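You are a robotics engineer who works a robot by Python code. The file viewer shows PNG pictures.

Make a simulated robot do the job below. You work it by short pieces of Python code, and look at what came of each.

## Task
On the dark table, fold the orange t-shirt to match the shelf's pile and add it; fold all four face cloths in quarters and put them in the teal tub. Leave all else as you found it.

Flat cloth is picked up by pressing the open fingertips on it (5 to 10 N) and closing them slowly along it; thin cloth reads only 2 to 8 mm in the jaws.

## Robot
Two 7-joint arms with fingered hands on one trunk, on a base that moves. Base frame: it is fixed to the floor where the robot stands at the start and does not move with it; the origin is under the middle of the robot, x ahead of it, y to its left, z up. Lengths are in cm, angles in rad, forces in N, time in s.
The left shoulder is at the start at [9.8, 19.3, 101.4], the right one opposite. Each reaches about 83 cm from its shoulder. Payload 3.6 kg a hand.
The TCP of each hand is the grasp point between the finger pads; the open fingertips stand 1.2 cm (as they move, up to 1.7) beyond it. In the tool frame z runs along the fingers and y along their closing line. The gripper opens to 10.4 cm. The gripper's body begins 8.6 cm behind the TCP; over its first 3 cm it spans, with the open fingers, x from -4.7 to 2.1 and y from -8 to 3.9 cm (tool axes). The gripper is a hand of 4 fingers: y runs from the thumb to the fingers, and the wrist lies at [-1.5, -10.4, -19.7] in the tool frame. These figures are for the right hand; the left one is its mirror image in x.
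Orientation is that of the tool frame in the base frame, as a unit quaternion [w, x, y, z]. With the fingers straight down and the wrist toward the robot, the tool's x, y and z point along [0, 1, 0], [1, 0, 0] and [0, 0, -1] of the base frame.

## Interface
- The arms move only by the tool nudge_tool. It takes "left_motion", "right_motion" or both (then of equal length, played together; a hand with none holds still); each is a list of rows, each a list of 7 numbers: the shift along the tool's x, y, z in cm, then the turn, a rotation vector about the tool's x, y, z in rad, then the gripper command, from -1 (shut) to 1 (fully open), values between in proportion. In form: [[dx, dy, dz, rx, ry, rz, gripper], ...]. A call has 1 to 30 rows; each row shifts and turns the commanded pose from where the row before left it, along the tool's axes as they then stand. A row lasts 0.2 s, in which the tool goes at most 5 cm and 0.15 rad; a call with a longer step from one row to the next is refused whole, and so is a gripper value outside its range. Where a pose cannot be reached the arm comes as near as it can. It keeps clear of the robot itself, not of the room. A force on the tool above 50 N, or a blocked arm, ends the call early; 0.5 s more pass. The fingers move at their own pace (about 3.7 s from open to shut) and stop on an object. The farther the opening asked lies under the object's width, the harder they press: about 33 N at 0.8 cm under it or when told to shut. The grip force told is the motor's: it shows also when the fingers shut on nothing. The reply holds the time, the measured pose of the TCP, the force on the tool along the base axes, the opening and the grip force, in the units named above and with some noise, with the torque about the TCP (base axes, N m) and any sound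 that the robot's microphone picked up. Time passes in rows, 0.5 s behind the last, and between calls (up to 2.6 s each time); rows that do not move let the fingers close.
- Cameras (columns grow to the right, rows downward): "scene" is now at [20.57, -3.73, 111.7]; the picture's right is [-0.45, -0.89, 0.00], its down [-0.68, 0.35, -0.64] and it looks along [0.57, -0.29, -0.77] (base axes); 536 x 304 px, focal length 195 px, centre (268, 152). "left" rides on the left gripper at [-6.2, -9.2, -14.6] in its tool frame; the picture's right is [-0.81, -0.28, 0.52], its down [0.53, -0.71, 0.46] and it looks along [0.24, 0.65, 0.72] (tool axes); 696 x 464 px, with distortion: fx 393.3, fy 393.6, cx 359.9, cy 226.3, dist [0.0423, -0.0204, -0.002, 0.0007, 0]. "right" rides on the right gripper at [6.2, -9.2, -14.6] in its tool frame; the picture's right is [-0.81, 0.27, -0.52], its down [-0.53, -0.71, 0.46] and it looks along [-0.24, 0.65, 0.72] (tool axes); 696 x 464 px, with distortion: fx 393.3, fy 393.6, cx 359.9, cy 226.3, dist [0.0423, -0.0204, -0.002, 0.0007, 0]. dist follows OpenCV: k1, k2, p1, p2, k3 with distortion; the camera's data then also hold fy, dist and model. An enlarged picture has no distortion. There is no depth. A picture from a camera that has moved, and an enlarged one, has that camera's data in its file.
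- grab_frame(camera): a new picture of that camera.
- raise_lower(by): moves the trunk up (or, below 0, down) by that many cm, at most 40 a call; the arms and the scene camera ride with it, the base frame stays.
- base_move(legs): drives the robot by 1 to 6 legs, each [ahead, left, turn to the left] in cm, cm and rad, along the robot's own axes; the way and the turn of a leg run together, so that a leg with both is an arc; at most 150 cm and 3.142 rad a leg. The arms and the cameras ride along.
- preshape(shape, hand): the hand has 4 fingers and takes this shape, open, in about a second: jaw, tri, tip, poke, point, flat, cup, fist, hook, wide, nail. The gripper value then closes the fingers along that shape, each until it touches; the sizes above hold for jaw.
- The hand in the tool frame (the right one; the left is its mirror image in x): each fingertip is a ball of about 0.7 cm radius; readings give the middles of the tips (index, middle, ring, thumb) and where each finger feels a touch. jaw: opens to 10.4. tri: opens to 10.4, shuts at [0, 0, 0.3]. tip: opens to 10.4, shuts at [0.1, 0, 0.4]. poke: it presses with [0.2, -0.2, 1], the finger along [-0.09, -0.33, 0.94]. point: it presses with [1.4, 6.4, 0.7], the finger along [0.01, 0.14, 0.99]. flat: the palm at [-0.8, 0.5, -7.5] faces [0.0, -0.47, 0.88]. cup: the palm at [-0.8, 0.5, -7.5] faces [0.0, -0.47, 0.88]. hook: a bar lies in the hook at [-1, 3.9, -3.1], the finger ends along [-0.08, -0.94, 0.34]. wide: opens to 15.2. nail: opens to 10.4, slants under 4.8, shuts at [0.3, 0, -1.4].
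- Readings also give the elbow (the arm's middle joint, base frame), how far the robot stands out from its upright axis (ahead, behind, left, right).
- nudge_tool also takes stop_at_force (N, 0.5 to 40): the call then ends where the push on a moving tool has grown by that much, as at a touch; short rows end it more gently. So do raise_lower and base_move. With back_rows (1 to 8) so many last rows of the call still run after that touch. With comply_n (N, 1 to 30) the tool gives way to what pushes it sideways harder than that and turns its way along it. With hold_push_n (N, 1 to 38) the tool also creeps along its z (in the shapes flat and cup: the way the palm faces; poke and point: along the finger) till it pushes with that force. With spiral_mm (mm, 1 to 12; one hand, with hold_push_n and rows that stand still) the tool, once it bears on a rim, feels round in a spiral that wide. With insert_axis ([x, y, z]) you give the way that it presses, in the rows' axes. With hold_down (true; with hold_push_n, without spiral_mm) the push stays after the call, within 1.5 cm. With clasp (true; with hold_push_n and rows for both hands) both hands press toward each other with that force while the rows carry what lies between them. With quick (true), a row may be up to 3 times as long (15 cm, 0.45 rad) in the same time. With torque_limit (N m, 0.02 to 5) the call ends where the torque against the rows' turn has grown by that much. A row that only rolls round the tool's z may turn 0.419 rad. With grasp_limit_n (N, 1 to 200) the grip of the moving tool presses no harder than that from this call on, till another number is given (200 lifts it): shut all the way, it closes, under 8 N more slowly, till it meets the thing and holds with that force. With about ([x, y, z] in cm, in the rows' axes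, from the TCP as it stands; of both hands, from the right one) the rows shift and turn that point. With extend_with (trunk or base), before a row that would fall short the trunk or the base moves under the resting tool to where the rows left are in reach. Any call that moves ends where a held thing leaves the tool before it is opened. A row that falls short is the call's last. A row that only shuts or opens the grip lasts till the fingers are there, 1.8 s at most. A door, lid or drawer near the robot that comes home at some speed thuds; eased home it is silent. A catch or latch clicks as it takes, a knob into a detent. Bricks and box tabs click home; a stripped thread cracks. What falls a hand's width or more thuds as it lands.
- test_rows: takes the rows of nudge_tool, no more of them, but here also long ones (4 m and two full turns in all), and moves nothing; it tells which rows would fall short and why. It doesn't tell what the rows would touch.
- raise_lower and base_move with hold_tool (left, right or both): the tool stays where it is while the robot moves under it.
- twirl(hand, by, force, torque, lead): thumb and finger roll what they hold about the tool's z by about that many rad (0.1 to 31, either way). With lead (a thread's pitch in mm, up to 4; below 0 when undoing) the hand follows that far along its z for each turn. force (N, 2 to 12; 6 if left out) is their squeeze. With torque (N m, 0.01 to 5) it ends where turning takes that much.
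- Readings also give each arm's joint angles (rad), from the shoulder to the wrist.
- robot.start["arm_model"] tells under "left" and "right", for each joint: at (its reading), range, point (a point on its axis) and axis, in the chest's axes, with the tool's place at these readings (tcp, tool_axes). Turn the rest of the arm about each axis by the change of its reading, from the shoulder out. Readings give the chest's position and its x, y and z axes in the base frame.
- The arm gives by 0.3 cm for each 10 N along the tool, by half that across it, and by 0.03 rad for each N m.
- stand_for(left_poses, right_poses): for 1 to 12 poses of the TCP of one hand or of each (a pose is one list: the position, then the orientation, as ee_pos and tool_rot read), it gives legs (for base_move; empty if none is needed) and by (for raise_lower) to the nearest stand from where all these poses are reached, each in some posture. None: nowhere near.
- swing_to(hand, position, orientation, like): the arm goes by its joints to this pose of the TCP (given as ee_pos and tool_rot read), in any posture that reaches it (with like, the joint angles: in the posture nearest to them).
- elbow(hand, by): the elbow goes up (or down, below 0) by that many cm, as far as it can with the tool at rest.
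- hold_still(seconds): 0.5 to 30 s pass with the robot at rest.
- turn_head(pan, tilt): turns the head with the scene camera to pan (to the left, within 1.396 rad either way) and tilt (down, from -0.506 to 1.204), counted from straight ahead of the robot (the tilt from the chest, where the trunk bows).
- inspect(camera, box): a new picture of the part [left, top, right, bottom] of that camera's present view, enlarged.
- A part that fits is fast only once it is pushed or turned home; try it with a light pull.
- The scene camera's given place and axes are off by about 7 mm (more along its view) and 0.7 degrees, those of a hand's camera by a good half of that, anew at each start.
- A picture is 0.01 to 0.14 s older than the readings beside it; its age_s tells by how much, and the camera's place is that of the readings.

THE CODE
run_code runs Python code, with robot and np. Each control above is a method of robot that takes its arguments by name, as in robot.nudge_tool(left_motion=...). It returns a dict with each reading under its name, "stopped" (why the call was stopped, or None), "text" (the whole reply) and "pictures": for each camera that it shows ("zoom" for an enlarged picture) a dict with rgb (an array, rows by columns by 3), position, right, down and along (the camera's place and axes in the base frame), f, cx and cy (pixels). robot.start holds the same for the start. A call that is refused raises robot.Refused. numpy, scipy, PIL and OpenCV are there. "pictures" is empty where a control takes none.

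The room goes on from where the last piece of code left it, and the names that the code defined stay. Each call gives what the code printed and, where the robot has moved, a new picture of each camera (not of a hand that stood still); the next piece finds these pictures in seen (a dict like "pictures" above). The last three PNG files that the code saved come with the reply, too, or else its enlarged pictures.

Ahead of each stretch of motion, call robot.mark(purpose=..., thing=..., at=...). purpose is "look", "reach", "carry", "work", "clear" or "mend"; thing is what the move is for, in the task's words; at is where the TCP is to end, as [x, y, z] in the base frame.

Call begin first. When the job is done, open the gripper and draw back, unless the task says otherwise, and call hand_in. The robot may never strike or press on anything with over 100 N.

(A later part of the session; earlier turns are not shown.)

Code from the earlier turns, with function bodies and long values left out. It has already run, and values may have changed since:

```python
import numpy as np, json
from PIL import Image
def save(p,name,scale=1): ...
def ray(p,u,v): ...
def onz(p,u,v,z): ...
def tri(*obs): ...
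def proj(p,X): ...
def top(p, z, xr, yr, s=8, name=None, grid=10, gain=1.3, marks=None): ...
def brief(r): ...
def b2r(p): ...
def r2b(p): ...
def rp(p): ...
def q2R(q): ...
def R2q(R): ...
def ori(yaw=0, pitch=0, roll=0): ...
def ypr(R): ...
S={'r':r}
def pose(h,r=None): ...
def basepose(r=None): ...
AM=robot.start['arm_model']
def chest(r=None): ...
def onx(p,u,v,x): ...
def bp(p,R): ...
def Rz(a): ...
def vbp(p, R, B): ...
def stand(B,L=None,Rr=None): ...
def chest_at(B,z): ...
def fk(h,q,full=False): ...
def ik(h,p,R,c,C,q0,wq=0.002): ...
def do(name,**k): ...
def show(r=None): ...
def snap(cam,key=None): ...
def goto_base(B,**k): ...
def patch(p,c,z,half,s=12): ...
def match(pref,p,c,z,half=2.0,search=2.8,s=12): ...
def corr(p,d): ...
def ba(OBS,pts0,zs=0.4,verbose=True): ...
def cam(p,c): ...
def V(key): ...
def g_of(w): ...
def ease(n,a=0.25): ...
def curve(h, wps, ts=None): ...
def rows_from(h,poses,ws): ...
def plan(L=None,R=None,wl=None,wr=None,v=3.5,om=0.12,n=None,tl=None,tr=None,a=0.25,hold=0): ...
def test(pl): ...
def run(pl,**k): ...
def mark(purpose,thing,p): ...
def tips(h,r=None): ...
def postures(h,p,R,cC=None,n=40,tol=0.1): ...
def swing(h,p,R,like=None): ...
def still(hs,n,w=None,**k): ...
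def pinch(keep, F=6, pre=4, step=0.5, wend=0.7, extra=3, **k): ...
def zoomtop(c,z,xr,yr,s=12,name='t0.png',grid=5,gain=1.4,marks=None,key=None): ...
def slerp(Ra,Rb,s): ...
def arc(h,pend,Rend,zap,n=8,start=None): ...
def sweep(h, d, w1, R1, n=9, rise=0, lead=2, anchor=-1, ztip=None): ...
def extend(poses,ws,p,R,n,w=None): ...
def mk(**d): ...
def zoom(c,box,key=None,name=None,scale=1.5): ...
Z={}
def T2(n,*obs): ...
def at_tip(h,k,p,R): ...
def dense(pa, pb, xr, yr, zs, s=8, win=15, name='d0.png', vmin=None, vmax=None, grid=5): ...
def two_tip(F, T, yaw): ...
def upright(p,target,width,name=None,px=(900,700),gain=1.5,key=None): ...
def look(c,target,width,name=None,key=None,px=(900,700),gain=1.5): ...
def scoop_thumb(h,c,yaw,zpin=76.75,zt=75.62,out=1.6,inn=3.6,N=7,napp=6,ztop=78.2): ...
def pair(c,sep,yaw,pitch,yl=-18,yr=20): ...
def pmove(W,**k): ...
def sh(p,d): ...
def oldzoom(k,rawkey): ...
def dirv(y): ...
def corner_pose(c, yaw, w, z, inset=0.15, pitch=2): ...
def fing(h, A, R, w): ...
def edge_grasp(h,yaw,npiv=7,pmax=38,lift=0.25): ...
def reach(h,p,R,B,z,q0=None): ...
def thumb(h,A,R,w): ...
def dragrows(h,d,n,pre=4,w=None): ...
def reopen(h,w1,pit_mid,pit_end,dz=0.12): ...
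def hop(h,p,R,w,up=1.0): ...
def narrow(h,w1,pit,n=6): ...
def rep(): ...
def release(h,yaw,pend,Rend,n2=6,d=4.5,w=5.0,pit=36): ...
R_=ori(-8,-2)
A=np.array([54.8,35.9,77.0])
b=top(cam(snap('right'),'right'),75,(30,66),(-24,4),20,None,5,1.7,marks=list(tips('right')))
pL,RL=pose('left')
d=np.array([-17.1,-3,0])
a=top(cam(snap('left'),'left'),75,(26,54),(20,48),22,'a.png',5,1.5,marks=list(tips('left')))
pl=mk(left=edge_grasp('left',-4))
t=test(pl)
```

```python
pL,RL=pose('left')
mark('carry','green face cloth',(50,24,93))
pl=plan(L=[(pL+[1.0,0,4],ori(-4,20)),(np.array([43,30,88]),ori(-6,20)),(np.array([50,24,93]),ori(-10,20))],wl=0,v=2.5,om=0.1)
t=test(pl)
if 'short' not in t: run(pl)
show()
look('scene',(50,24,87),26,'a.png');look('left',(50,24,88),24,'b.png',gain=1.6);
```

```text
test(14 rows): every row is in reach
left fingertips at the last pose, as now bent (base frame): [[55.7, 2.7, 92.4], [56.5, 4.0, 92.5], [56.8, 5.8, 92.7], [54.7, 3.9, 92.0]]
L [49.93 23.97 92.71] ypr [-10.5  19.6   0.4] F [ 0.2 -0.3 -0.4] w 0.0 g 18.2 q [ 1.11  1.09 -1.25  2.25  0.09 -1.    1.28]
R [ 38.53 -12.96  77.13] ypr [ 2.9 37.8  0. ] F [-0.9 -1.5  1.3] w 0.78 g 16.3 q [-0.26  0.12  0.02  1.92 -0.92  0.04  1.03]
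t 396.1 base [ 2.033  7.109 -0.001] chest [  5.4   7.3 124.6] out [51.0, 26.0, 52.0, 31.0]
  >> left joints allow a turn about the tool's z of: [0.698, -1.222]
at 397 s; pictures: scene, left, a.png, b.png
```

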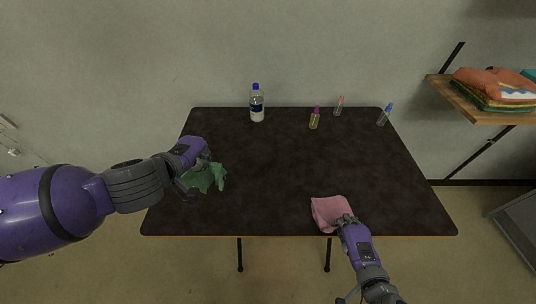

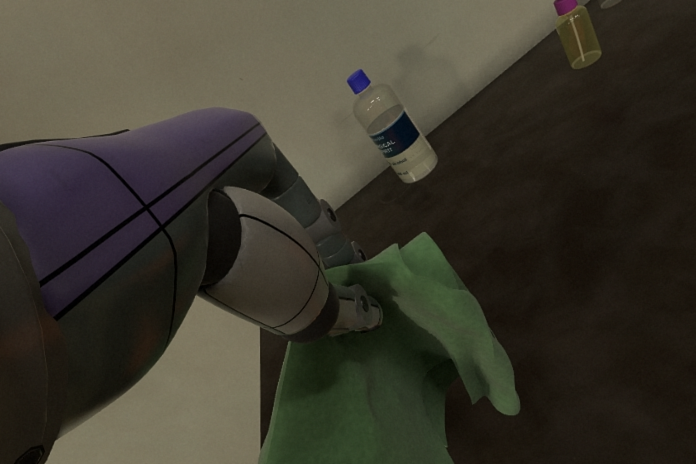

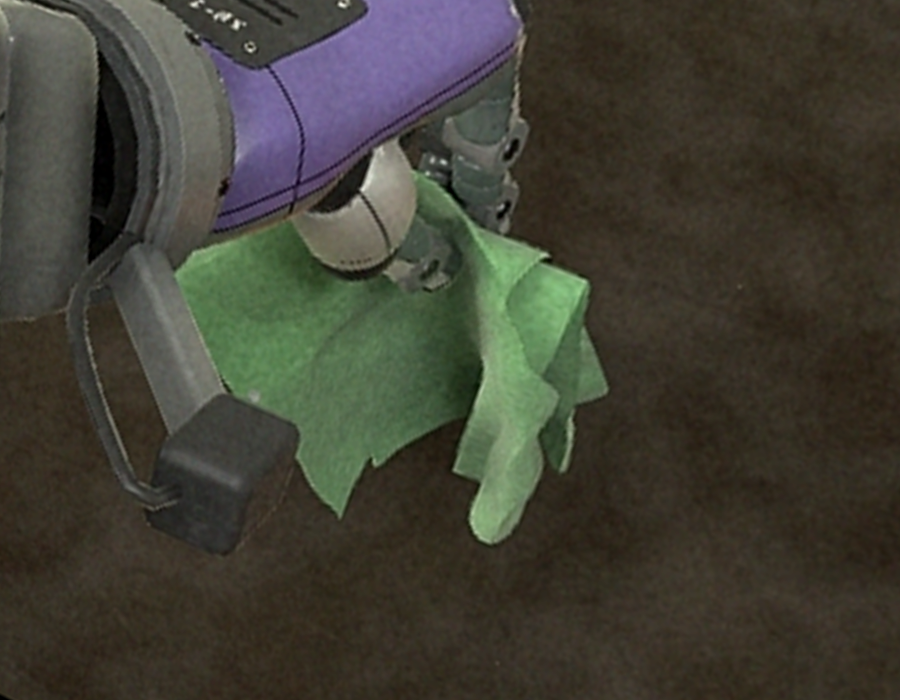

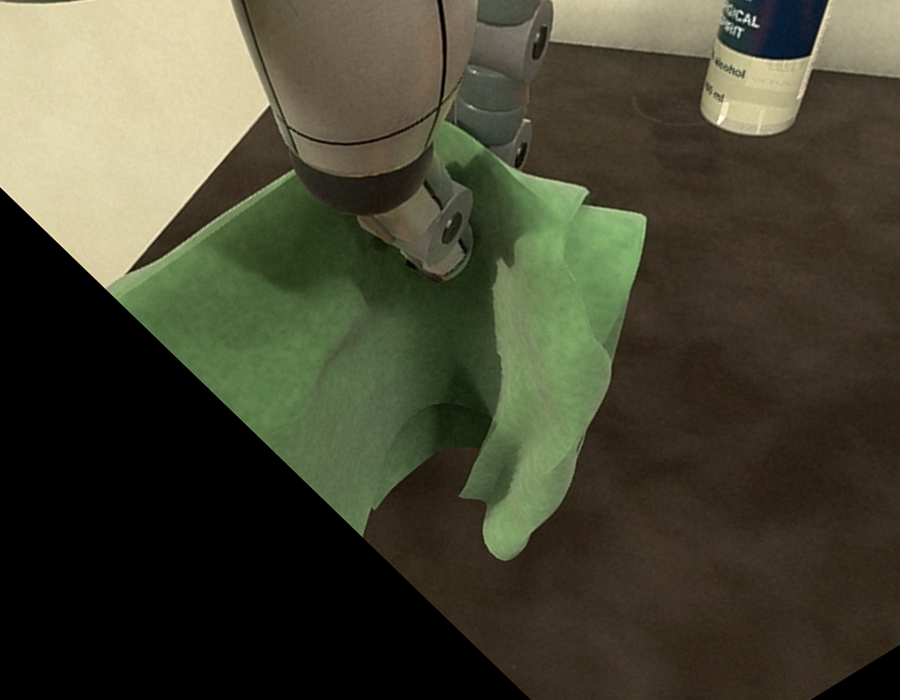

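```python
mark('clear','pink face cloth',(34,-13,84))
pl=mk(right=release('right',3,(35,-13,84),ori(0,25),n2=5,d=4.0))
t=test(pl)
if 'short' not in t: run(pl)
RR_=ori(-25,5,55);pR=np.array([47.5,-1.5,100])
mark('mend','green face cloth',pR)
pl=plan(L=[(np.array([52,14,104]),ori(-25,18))],R=[(np.array([41,-9,94]),slerp(pose('right')[1],RR_,0.55)),(pR,RR_)],wl=0,wr=4.0,v=3,om=0.12)
t=test(pl)
if 'short' not in t: run(pl)
show()
look('scene',(52,12,98),24,'a.png','g1');look('right',(52,12,98),22,'b.png','g2',gain=1.8);look('left',(52,12,98),22,'c.png','g3',gain=1.6);
```

```text
test(17 rows): every row is in reach
right fingertips at the last pose, as now bent (base frame): [[28.8, -25.1, 84.2], [28.1, -26.7, 84.2], [27.1, -28.0, 84.3], [27.2, -25.1, 83.7]]
test(11 rows): every row is in reach
left fingertips at the last pose, as now bent (base frame): [[53.6, -7.3, 103.7], [54.8, -6.2, 103.8], [55.5, -4.7, 104.0], [53.1, -6.0, 103.4]]
right fingertips at the last pose, as now bent (base frame): [[46.1, -21.3, 100.6], [45.4, -22.0, 99.2], [44.6, -22.9, 98.0], [41.4, -16.8, 99.6]]
L [ 52.06  14.05 104.05] ypr [-24.7  18.1  -0.1] F [ 0.3 -0.6 -0.4] w 0.0 g 18.2 q [ 1.48  0.87 -1.21  2.24  0.59 -1.13  0.97]
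R [ 47.56  -1.58 100.01] ypr [-24.8   5.   55. ] F [ 0.7 -2.5  1.5] w 3.95 g 0.1 q [ 0.3   0.47 -0.24  2.4   0.27 -1.02  1.34]
t 403.5 base [ 2.033  7.109 -0.001] chest [  5.4   7.3 124.6] out [54.0, 26.0, 48.0, 40.0]
  >> left joints allow a turn about the tool's z of: [3.84, -1.92]
  >> right joints allow a turn about the tool's z of: [1.047, -5.76]
at 404 s; pictures: scene, right, left, a.png, b.png, c.png
```

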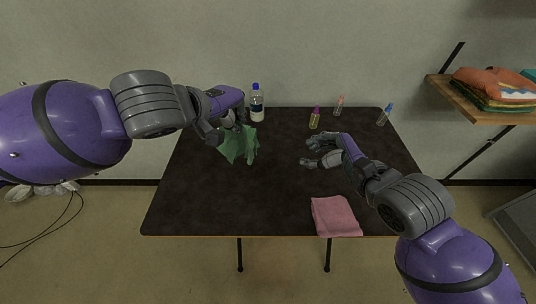

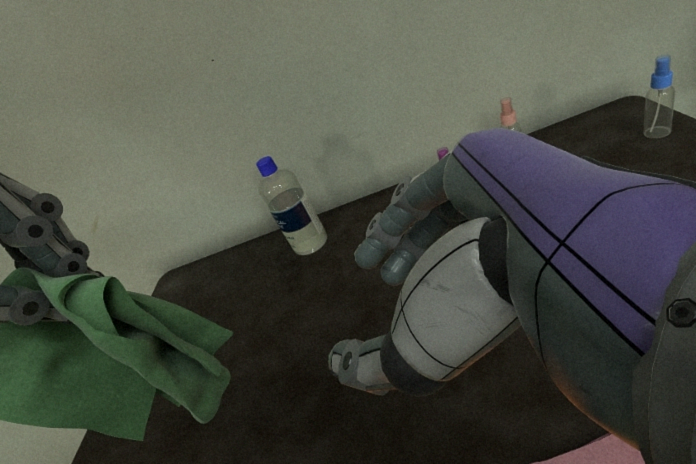

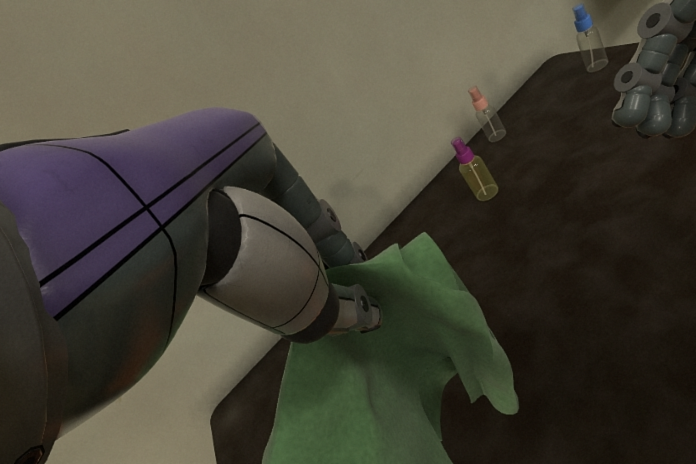

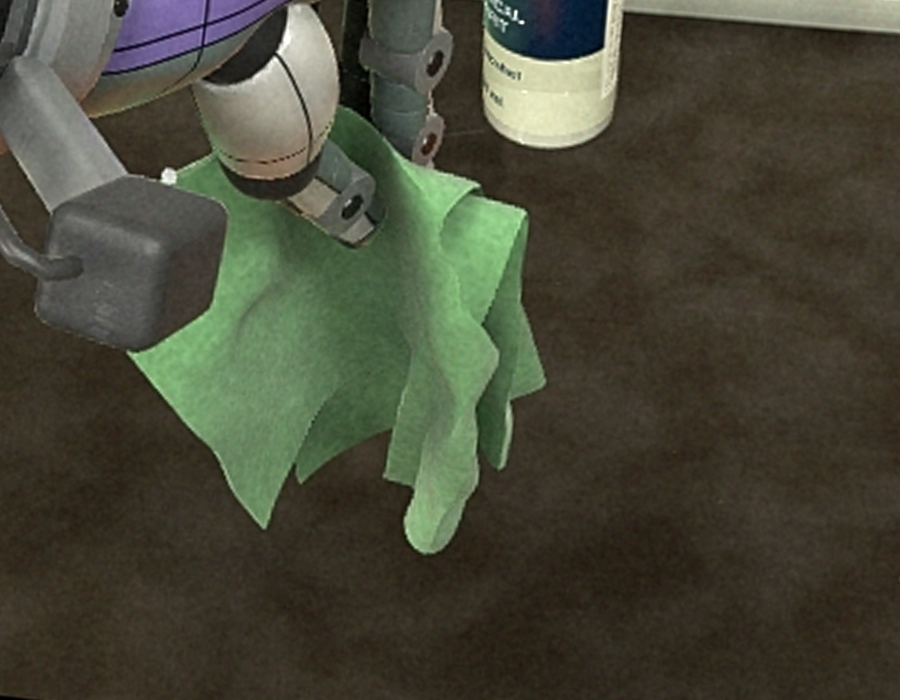

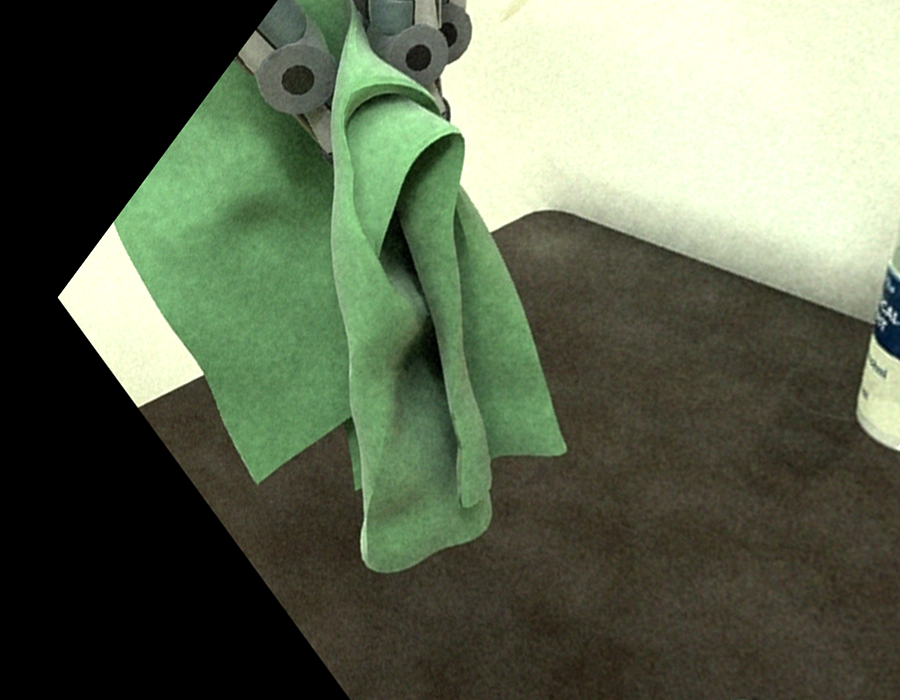

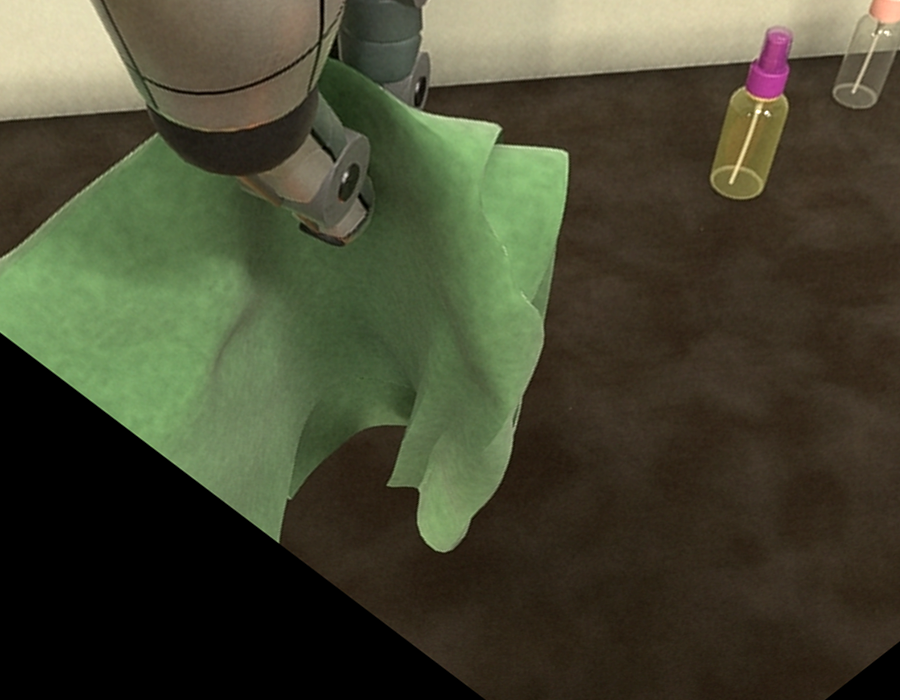

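```python
T2('A',('g1',265,527,1),('g2',258,483,1))
T2('B',('g1',300,482,1),('g2',357,488,1),('g3',290,498,1))
T2('C',('g1',545,383,1),('g2',566,452,1))
T2('D',('g1',502,468,1),('g2',470,505,1))
T2('E',('g1',428,553,1),('g2',385,570,1),('g3',443,550,1))
T2('edge bend',('g1',208,445,1),('g2',203,372,1))
T2('ridge R',('g1',527,211,1),('g2',462,133,1),('g3',567,151,1))
print(Z['g1']['position'],Z['g2']['position'])
zoomtop('scene',75.6,(30,56),(-26,0),s=24,name='t0.png',grid=5);
```

```text
A [49.38 16.85 92.79] [0.01, 0.01]
B [53.02 16.78 90.56] [0.09, 0.06, 0.12]
C [53.7   9.54 95.24] [0.02, 0.02]
D [50.99 10.4  94.62] [0.02, 0.02]
E [49.95 12.41 91.88] [0.12, 0.05, 0.08]
edge bend [49.02 18.09 96.25] [0.18, 0.18]
ridge R [ 50.39  10.04 104.71] [0.09, 0.14, 0.15]
[ 17.811   6.978 134.216] [ 34.079  -4.76  113.25 ]
at 404 s; pictures: t0.png
```

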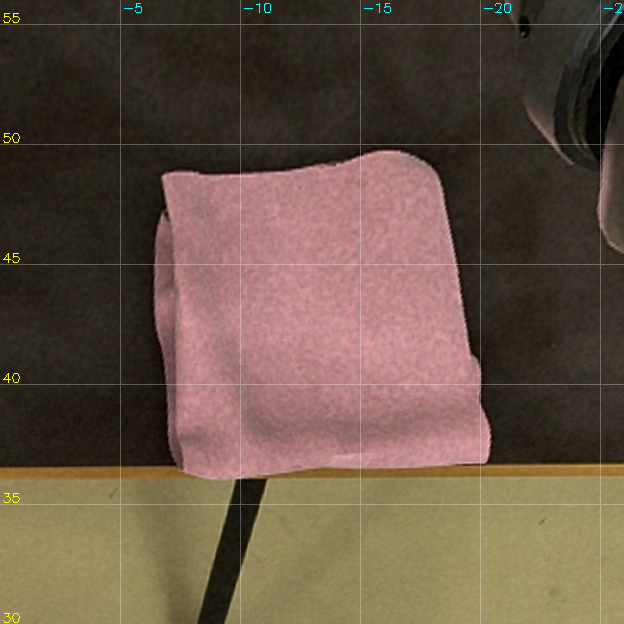

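```python
def marg(h,p,R,q0=None):
    c,C=chest();q0=S['r'][h+'_joint angles'] if q0 is None else q0
    q,ep,er,pts=ik(h,p,R,c,C,q0);lo,hi=np.array(AM[h]['range']).T
    return 'ep %.1f er %.1f marg %.2f q %s elbow %s'%(ep,er,np.minimum(q-lo,hi-q).min(),np.round(q,2),np.round(pts[3]))
print(np.round(AM['right']['range'],2).tolist())
L0,RL0=pose('left');G=np.array([50.6,17.3,94.2])
for yl,Lp in ((0,(54,6,106)),(0,(56,2,106)),(10,(56,6,106)),(-10,(56,0,106))):
    dy=yl+24.7;Gp=np.array(Lp)+Rz(np.radians(dy))@(G-L0)
    print(yl,Lp,np.round(Gp,1),marg('left',Lp,ori(yl,18)))
    for ro in (55,70):
        for e in (0,15): print('    ',ro,e,marg('right',Gp,ori(-90+dy+e,0,ro)))
```

```text
[[-1.15, 2.97], [-0.4, 2.57], [-2.57, 2.57], [0.03, 2.51], [-2.86, 2.86], [-2.01, 2.01], [-3.0, 3.0]]
0 (54, 6, 106) [51.3  8.3 96.2] ep 0.0 er 0.0 marg 0.26 q [ 1.58  0.37 -1.28  2.05  0.35 -1.75  1.35] elbow [ 36.  35. 114.]
     55 0 ep 0.0 er 0.0 marg 0.25 q [ 0.41 -0.16 -0.69  1.99 -0.94 -1.38  1.96] elbow [11. -5. 94.]
     55 15 ep 0.0 er 0.0 marg 0.30 q [ 0.35 -0.1  -0.57  2.11 -0.65 -1.18  1.68] elbow [ 9. -7. 93.]
     70 0 ep 0.0 er 0.0 marg 0.31 q [ 0.32 -0.09 -0.7   1.95 -1.11 -1.12  2.29] elbow [ 8. -7. 93.]
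     70 15 ep 0.0 er 0.0 marg 0.11 q [ 0.12 -0.29 -0.37  2.07 -0.65 -0.63  1.62] elbow [ 3. -2. 95.]
0 (56, 2, 106) [53.3  4.3 96.2] ep 0.0 er 0.0 marg 0.29 q [ 1.6   0.24 -1.3   1.88  0.34 -1.71  1.34] elbow [ 37.  31. 115.]
     55 0 ep 0.0 er 0.0 marg 0.29 q [ 0.42 -0.12 -0.57  2.03 -0.84 -1.32  1.89] elbow [11. -7. 93.]
     55 15 ep 0.0 er 0.0 marg 0.37 q [ 0.38 -0.04 -0.46  2.12 -0.51 -1.16  1.62] elbow [ 10. -10.  93.]
     70 0 ep 0.0 er 0.0 marg 0.31 q [ 0.3  -0.09 -0.55  1.99 -1.01 -0.99  2.19] elbow [ 8. -8. 93.]
     70 15 ep 0.0 er 0.0 marg 0.20 q [ 0.19 -0.21 -0.28  2.08 -0.48 -0.67  1.56] elbow [ 5. -5. 94.]
10 (56, 6, 106) [53.   7.8 96.2] ep 0.0 er 0.0 marg 0.16 q [ 1.59  0.28 -1.29  1.91  0.31 -1.85  1.42] elbow [ 36.  33. 114.]
     55 0 ep 0.0 er 0.0 marg 0.28 q [ 0.4  -0.12 -0.58  2.04 -0.72 -1.22  1.77] elbow [11. -7. 93.]
     55 15 ep 0.0 er 0.0 marg 0.40 q [ 0.41 -0.   -0.48  2.11 -0.34 -1.11  1.52] elbow [ 11. -11.  93.]
     70 0 ep 0.0 er 0.0 marg 0.17 q [ 0.2  -0.23 -0.44  2.   -0.85 -0.74  1.89] elbow [ 5. -4. 94.]
     70 15 ep 0.0 er 0.0 marg 0.30 q [ 0.24 -0.11 -0.34  2.06 -0.27 -0.68  1.47] elbow [ 6. -8. 93.]
-10 (56, 0, 106) [53.8  2.8 96.2] ep 0.0 er 0.0 marg 0.45 q [ 1.61  0.27 -1.3   1.88  0.39 -1.56  1.23] elbow [ 37.  32. 115.]
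     55 0 ep 0.0 er 0.0 marg 0.26 q [ 0.47 -0.14 -0.6   1.95 -0.97 -1.45  2.03] elbow [13. -6. 94.]
     55 15 ep 0.0 er 0.0 marg 0.32 q [ 0.4  -0.08 -0.49  2.08 -0.7  -1.24  1.77] elbow [11. -8. 93.]
     70 0 ep 0.0 er 0.0 marg 0.30 q [ 0.36 -0.1  -0.61  1.91 -1.15 -1.18  2.34] elbow [10. -7. 93.]
     70 15 ep 0.0 er 0.0 marg 0.19 q [ 0.2  -0.21 -0.35  2.04 -0.82 -0.75  1.88] elbow [ 5. -4. 94.]
at 404 s; pictures: none, as the robot has not moved
```

```python
Lp=np.array([56,3,108.]);dy=29.7;Gp=Lp+Rz(np.radians(dy))@(G-L0);RG=ori(-52,0,62)
mark('mend','green face cloth',Gp)
pl=plan(L=[(Lp,ori(5,18))],R=[(Gp-6*RG[:,2],RG)],wl=0,wr=2.8,v=2.0,om=0.08)
t=test(pl)
if 'short' not in t: run(pl)
show()
look('scene',Gp,20,'a.png','g1');look('right',Gp,18,'b.png','g2',gain=1.8);look('left',Gp,18,'c.png','g3',gain=1.6);print(Gp)
```

```text
test(9 rows): every row is in reach
left fingertips at the last pose, as now bent (base frame): [[53.4, -18.9, 107.7], [53.9, -17.4, 107.8], [53.8, -15.6, 108.0], [52.3, -18.0, 107.3]]
right fingertips at the last pose, as now bent (base frame): [[47.3, -19.2, 101.3], [46.6, -19.4, 99.8], [45.6, -19.8, 98.5], [45.5, -14.0, 100.9]]
L [ 55.92   2.93 108.01] ypr [ 4.9 18.1 -0.2] F [ 0.2 -0.7  0.1] w 0.0 g 18.1 q [ 1.64  0.22 -1.27  1.88  0.35 -1.81  1.37]
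R [ 48.91   1.77 101.02] ypr [-52.7   0.1  62. ] F [-0.2 -3.2  2.3] w 2.73 g 0.2 q [ 0.29  0.07 -0.5   2.37 -0.54 -1.21  1.72]
t 406.4 base [ 2.033  7.109 -0.001] chest [  5.4   7.3 124.7] out [57.0, 26.0, 30.0, 27.0]
  >> left joints allow a turn about the tool's z of: [4.014, -1.745]
  >> right joints allow a turn about the tool's z of: [0.175, -4.014]
[53.124  5.097 98.15 ]
at 407 s; pictures: scene, right, left, a.png, b.png, c.png
```

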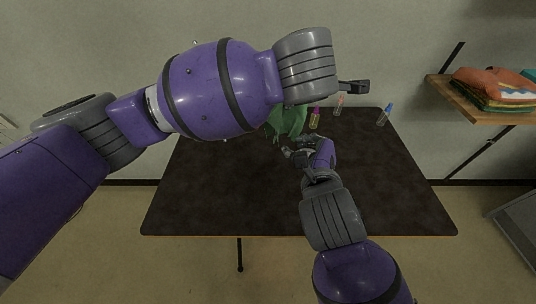

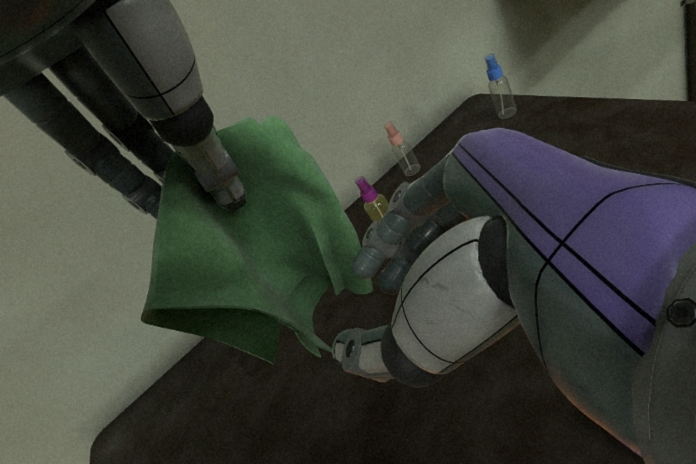

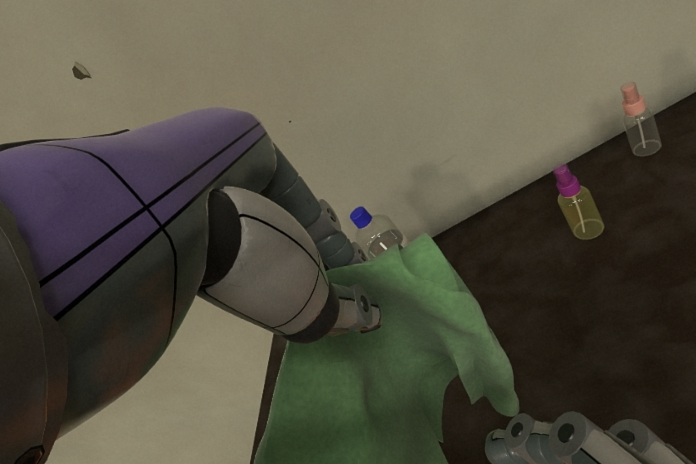

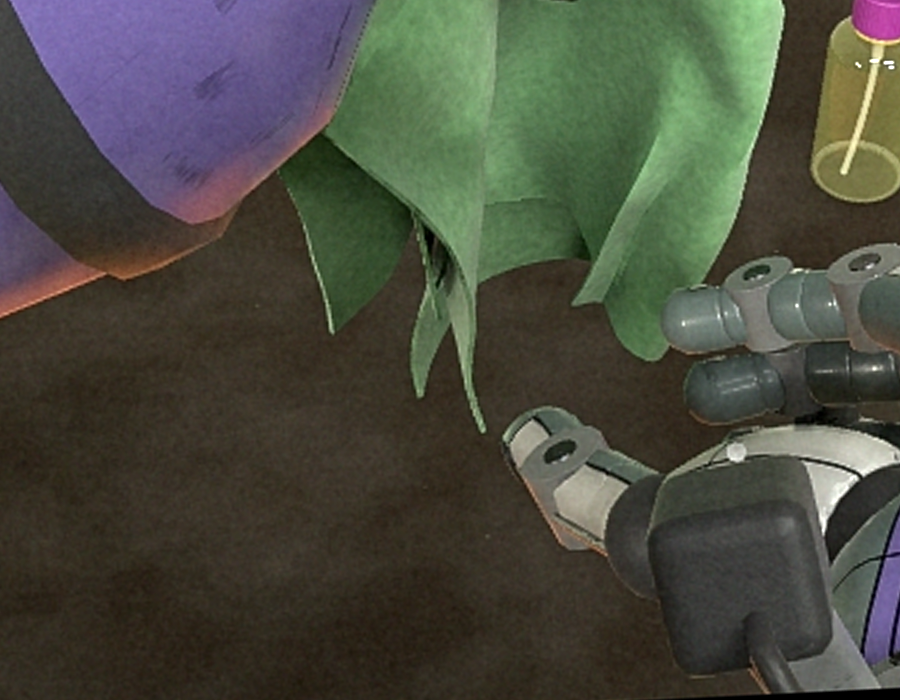

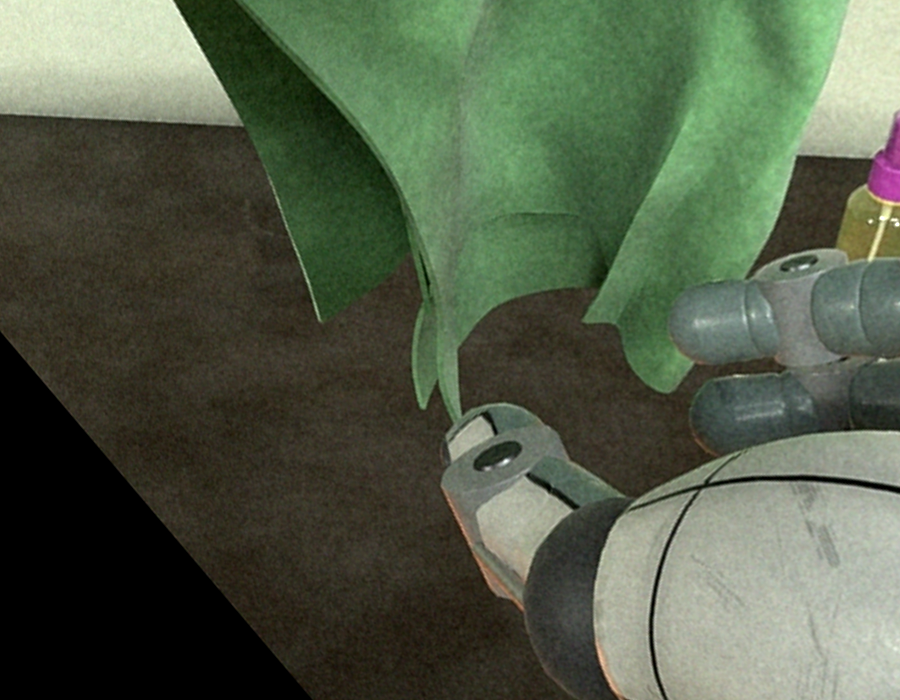

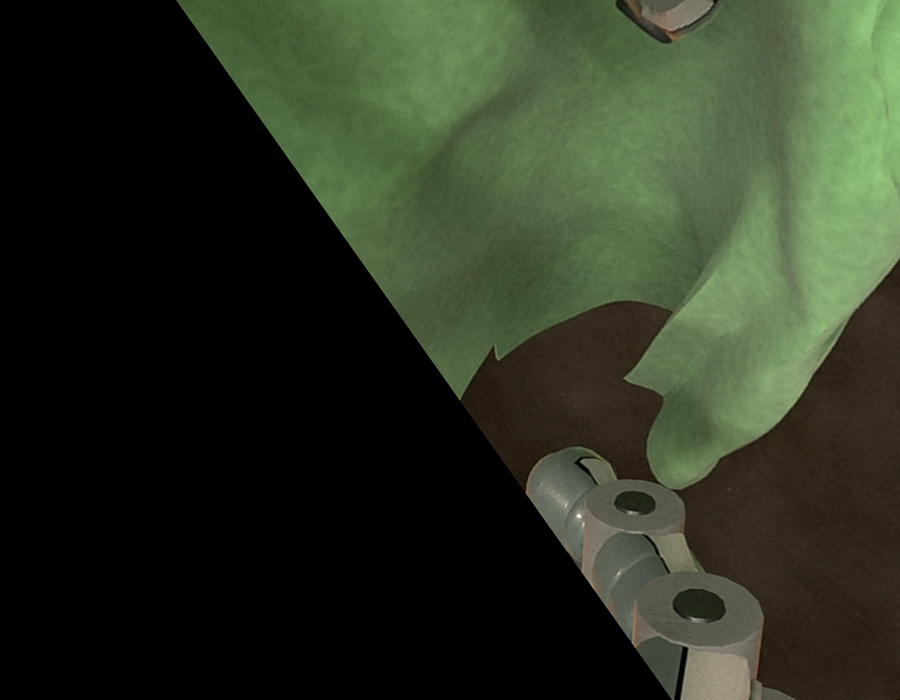

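```python
A_=T2('A',('g1',484,432,1),('g2',462,424,1))
B_=T2('B',('g1',420,397,1),('g2',424,407,1),('g3',497,358,1))
F_=T2('F',('g1',573,303,1),('g2',585,320,1),('g3',625,379,1))
E_=T2('E',('g1',652,358,1),('g2',668,391,1),('g3',678,487,1))
K_=T2('far corners',('g1',333,333,1),('g2',320,321,1))
RG2=ori(-62,0,62);Gq=A_+[1.35,0.25,1.25]
for w in (2.2,):
    print([np.round(Gq+RG2@v,1).tolist() for v in ([0.6,w/2+0.75,0.1],[-1.1,w/2+0.75,0.1],[-2.8,w/2+0.75,-0.3],[0,-w/2-0.75,0])])
print(marg('right',Gq,RG2))
```

```text
A [49.41  4.55 99.63] [0.11, 0.11]
B [55.5   5.85 94.26] [0.18, 0.11, 0.11]
F [55.33  2.29 97.39] [0.17, 0.11, 0.1]
E [54.99  0.35 95.78] [0.14, 0.09, 0.06]
far corners [53.25  7.7  98.63] [0.05, 0.05]
[[52.0, 3.3, 101.4], [51.3, 3.0, 99.9], [50.2, 2.4, 98.5], [49.9, 6.4, 100.9]]
ep 0.0 er 0.0 marg 0.29 q [ 0.34 -0.11 -0.6   2.21 -0.85 -1.27  1.84] elbow [ 9. -7. 93.]
at 407 s; pictures: none, as the robot has not moved
```

```python
Lp1,RL1=pose('left');A_=Lp1+Rz(np.radians(29.6))@(np.array([49.38,16.85,92.79])-L0)
print(A_,proj(Z['g1'],A_),onx(Z['g1'],484,432,A_[0]) if True else '')
Gq=A_+[1.15,0.35,1.2];w=2.2
print([np.round(Gq+RG2@v,1).tolist() for v in ([0.6,w/2+0.75,0.3],[-1.1,w/2+0.75,0.3],[-2.8,w/2+0.75,0],[0,-w/2-0.75,0.3])])
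pl=plan(R=[(Gq+[-3.6,-0.1,1.3],RG2),(Gq,RG2)],wr=2.2,v=1.2,om=0.06)
t=test(pl)
if 'short' not in t: run(pl)
show()
look('scene',Gq,14,'a.png','g1');look('right',Gq,12,'b.png','g2',gain=1.8);look('left',Gq,14,'c.png','g3',gain=1.6)
```

```text
[52.211  4.037 96.75 ] (array(499.38), array(421.054)) [52.211  4.379 96.406]
[[54.7, 3.0, 98.3], [54.0, 2.6, 96.8], [53.1, 2.1, 95.5], [52.7, 6.1, 97.8]]
test(10 rows): every row is in reach
right fingertips at the last pose, as now bent (base frame): [[52.0, -18.0, 98.3], [51.2, -18.1, 96.8], [50.2, -18.3, 95.5], [51.2, -13.8, 97.8]]
L [ 55.92   2.95 108.  ] ypr [ 4.9 18.1 -0.2] F [ 0.2 -0.5 -0.1] w 0.0 g 18.2 q [ 1.64  0.22 -1.27  1.88  0.35 -1.81  1.37]
R [53.37  4.4  97.92] ypr [-61.9   0.1  62.1] F [-0.5 -3.2  2.3] w 2.31 g 0.1 q [ 0.54  0.14 -0.74  2.08 -0.73 -1.38  2.14]
t 409.2 base [ 2.033  7.109 -0.001] chest [  5.4   7.3 124.7] out [57.0, 26.0, 30.0, 29.0]
  >> right joints allow a turn about the tool's z of: [1.047, -3.84]
at 409 s; pictures: scene, right, a.png, b.png, c.png
```

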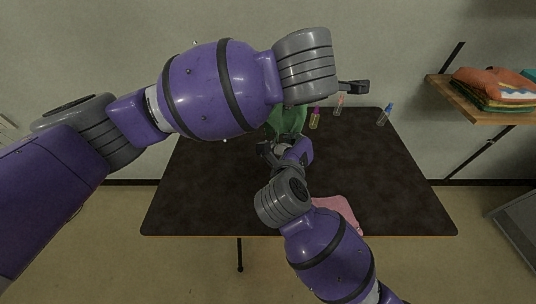

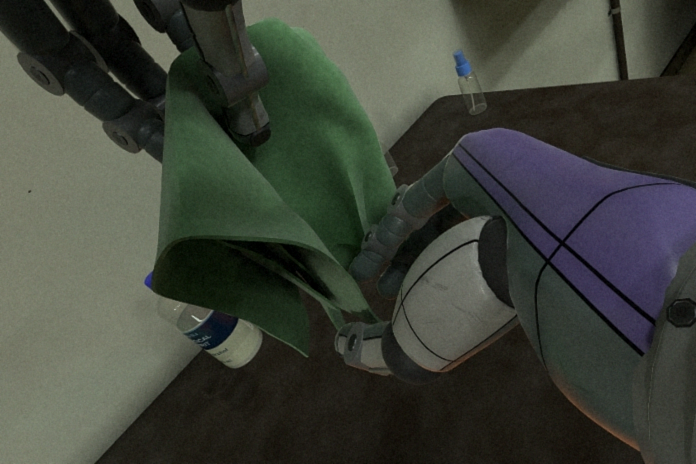

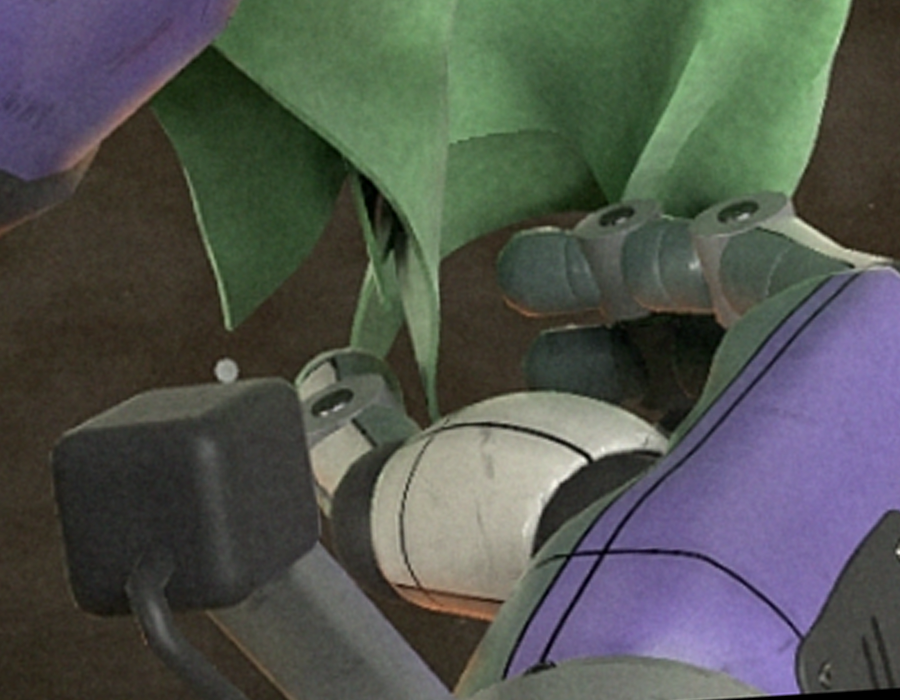

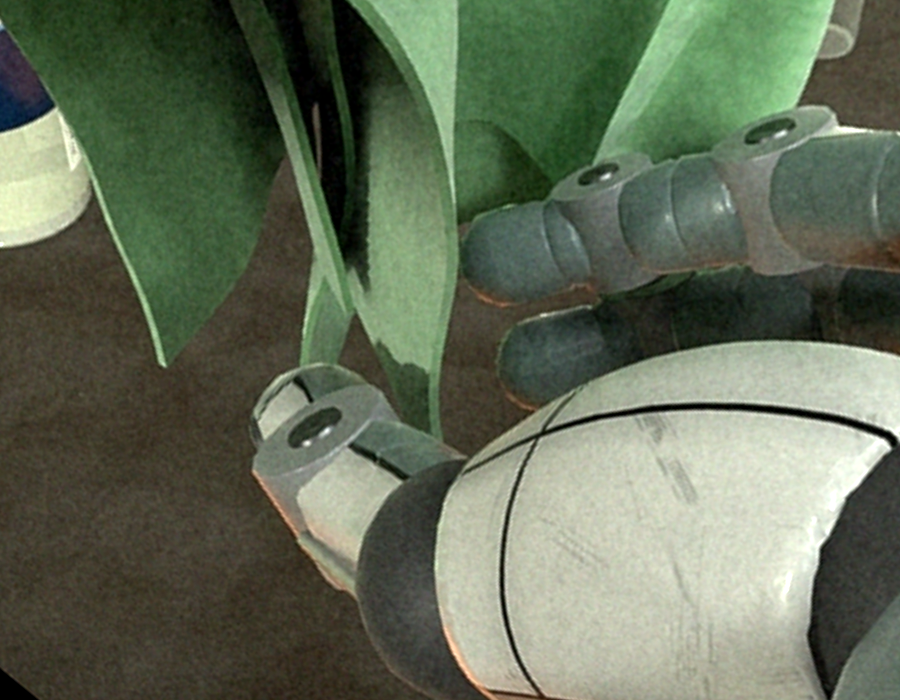

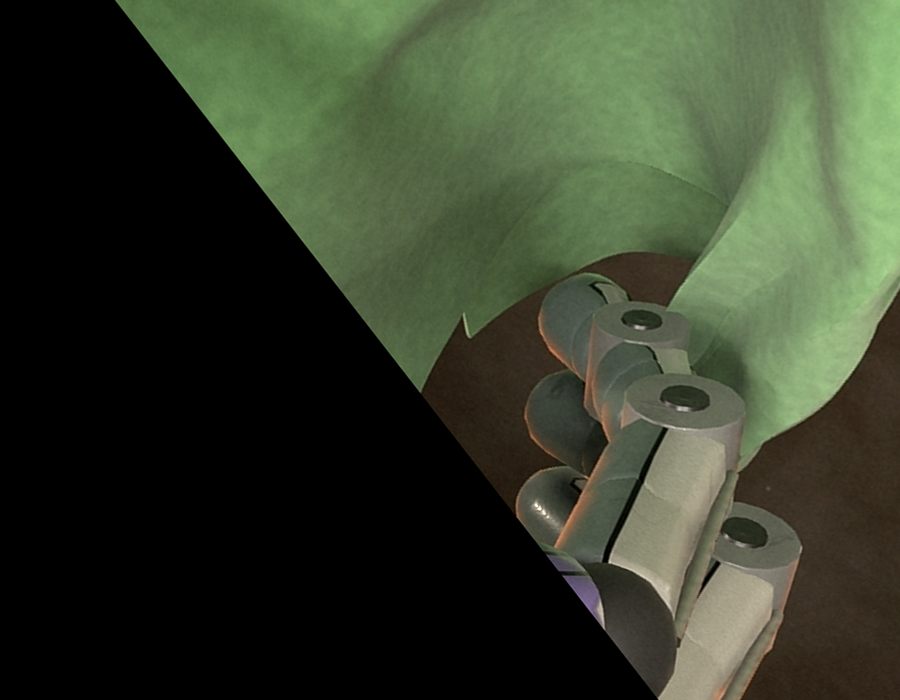

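```python
p,R_=pose('right');q=p+[0.35,0.05,0.45]
run(mk(right=([(p+(q-p)*0.5,R_),(q,R_),(q,R_),(q,R_),(q,R_),(q,R_)],[2.2,1.7,1.2,0,0,0])),grasp_limit_n=20)
if S['r']['right_grip_force']<12: still(['right'],3,w=0,grasp_limit_n=20)
show();rep()
look('scene',Gq,14,'a.png','g1');look('right',Gq,12,'b.png','g2',gain=1.8);
```

```text
L [ 55.92   2.94 108.  ] ypr [ 4.9 18.1 -0.2] F [ 0.2 -0.6 -0.2] w 0.0 g 17.8 q [ 1.63  0.23 -1.27  1.88  0.35 -1.81  1.37]
R [53.72  4.47 98.36] ypr [-61.9   0.1  62. ] F [-0.5 -3.5  2.3] w 0.55 g 20.0 q [ 0.6   0.18 -0.78  2.08 -0.69 -1.43  2.18]
t 411.2 base [ 2.033  7.109 -0.001] chest [  5.4   7.3 124.7] out [57.0, 26.0, 30.0, 30.0]
  >> left_mean force: [-0.03, -0.55, -0.16]
  >> right_mean force: [-1.72, -3.08, 2.17]
  >> right joints allow a turn about the tool's z of: [1.047, -3.84]
['left_ft_torque: [0.08, -0.01, 0.04]', 'right_ft_torque: [0.29, 0.22, 0.52]']
[[56.55, 2.67, 107.68], [56.43, 4.31, 107.81], [55.23, 2.95, 107.35]] [[54.77, 3.85, 98.81], [53.73, 3.73, 97.22], [53.67, 4.57, 98.5]]
at 411 s; pictures: scene, right, a.png, b.png
```

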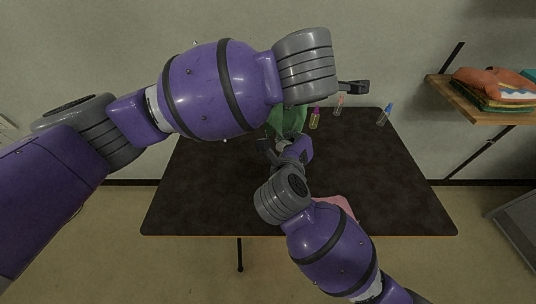

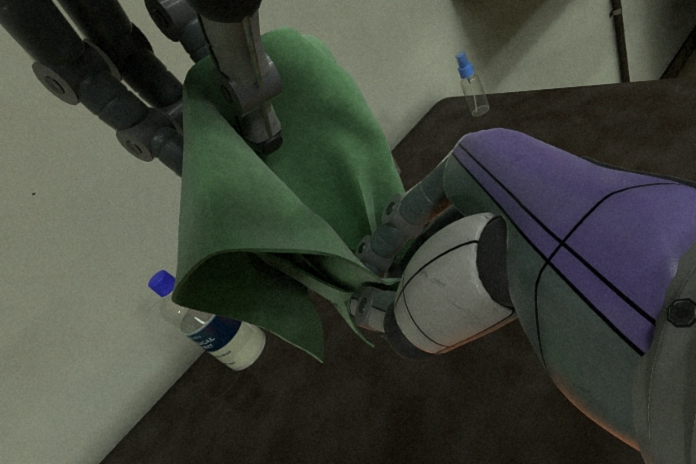

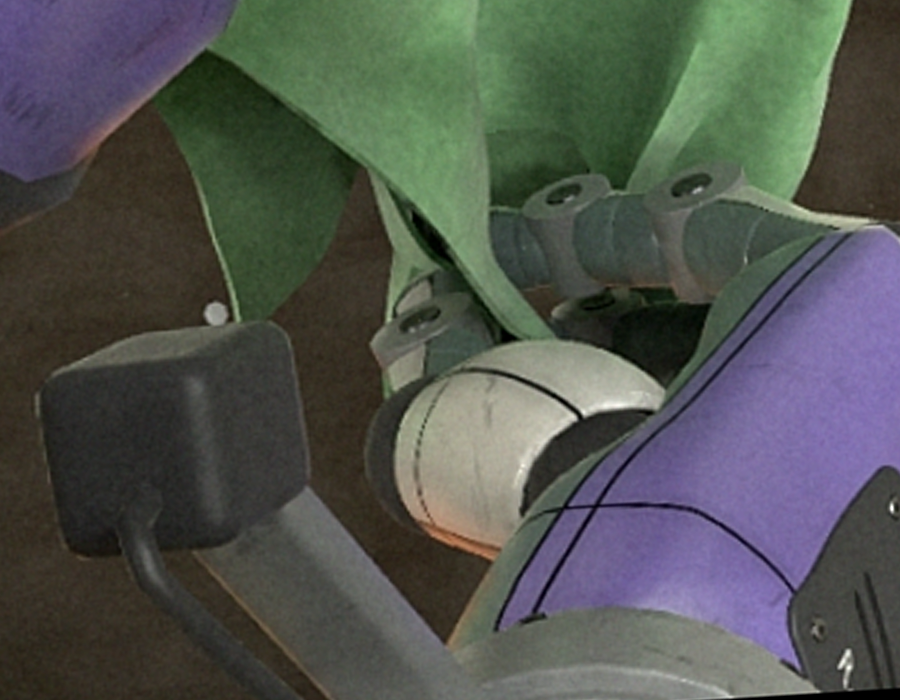

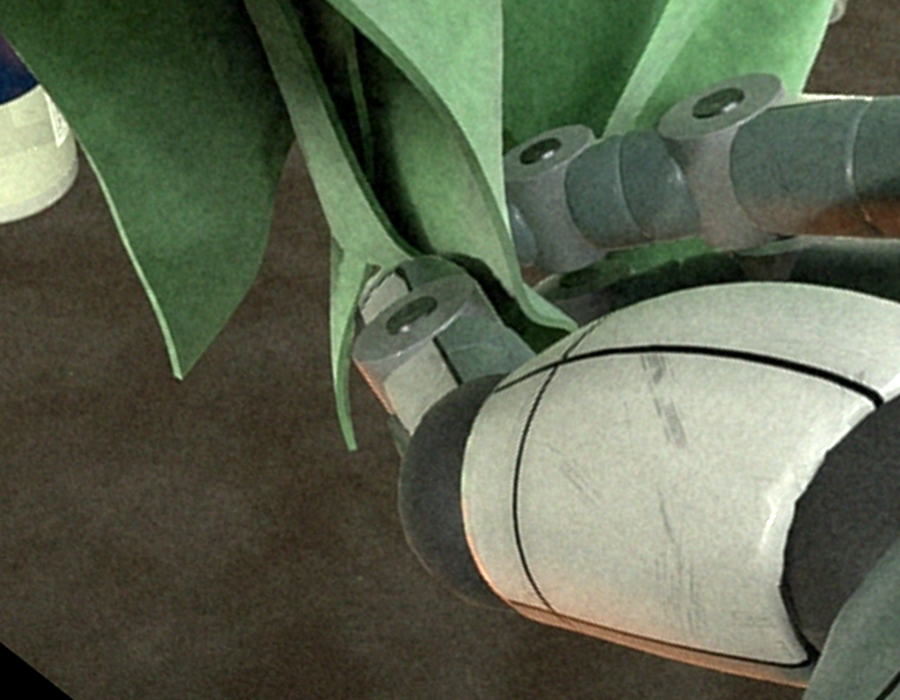

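```python
p,R_=pose('right')
run(plan(R=[(p+[-3.0,0.3,1.0],R_)],wr=0,v=1.2))
show()
look('right',p+[-1,0,1],16,'b.png','g2',gain=1.8);look('scene',p+[-1,0,1],16,'a.png','g1');
```

```text
L [ 55.92   2.94 107.99] ypr [ 4.9 18.1 -0.2] F [ 0.1 -0.6 -0.1] w 0.0 g 17.9 q [ 1.63  0.22 -1.27  1.88  0.35 -1.81  1.37]
R [50.75  4.78 99.36] ypr [-61.9   0.1  62. ] F [-0.2 -3.2  2.3] w 0.52 g 19.9 q [ 0.59  0.22 -0.87  2.18 -0.72 -1.53  2.2 ]
t 412.6 base [ 2.033  7.109 -0.001] chest [  5.4   7.3 124.7] out [57.0, 26.0, 30.0, 31.0]
  >> right joints allow a turn about the tool's z of: [0.524, -3.84]
at 413 s; pictures: scene, right, b.png, a.png
```

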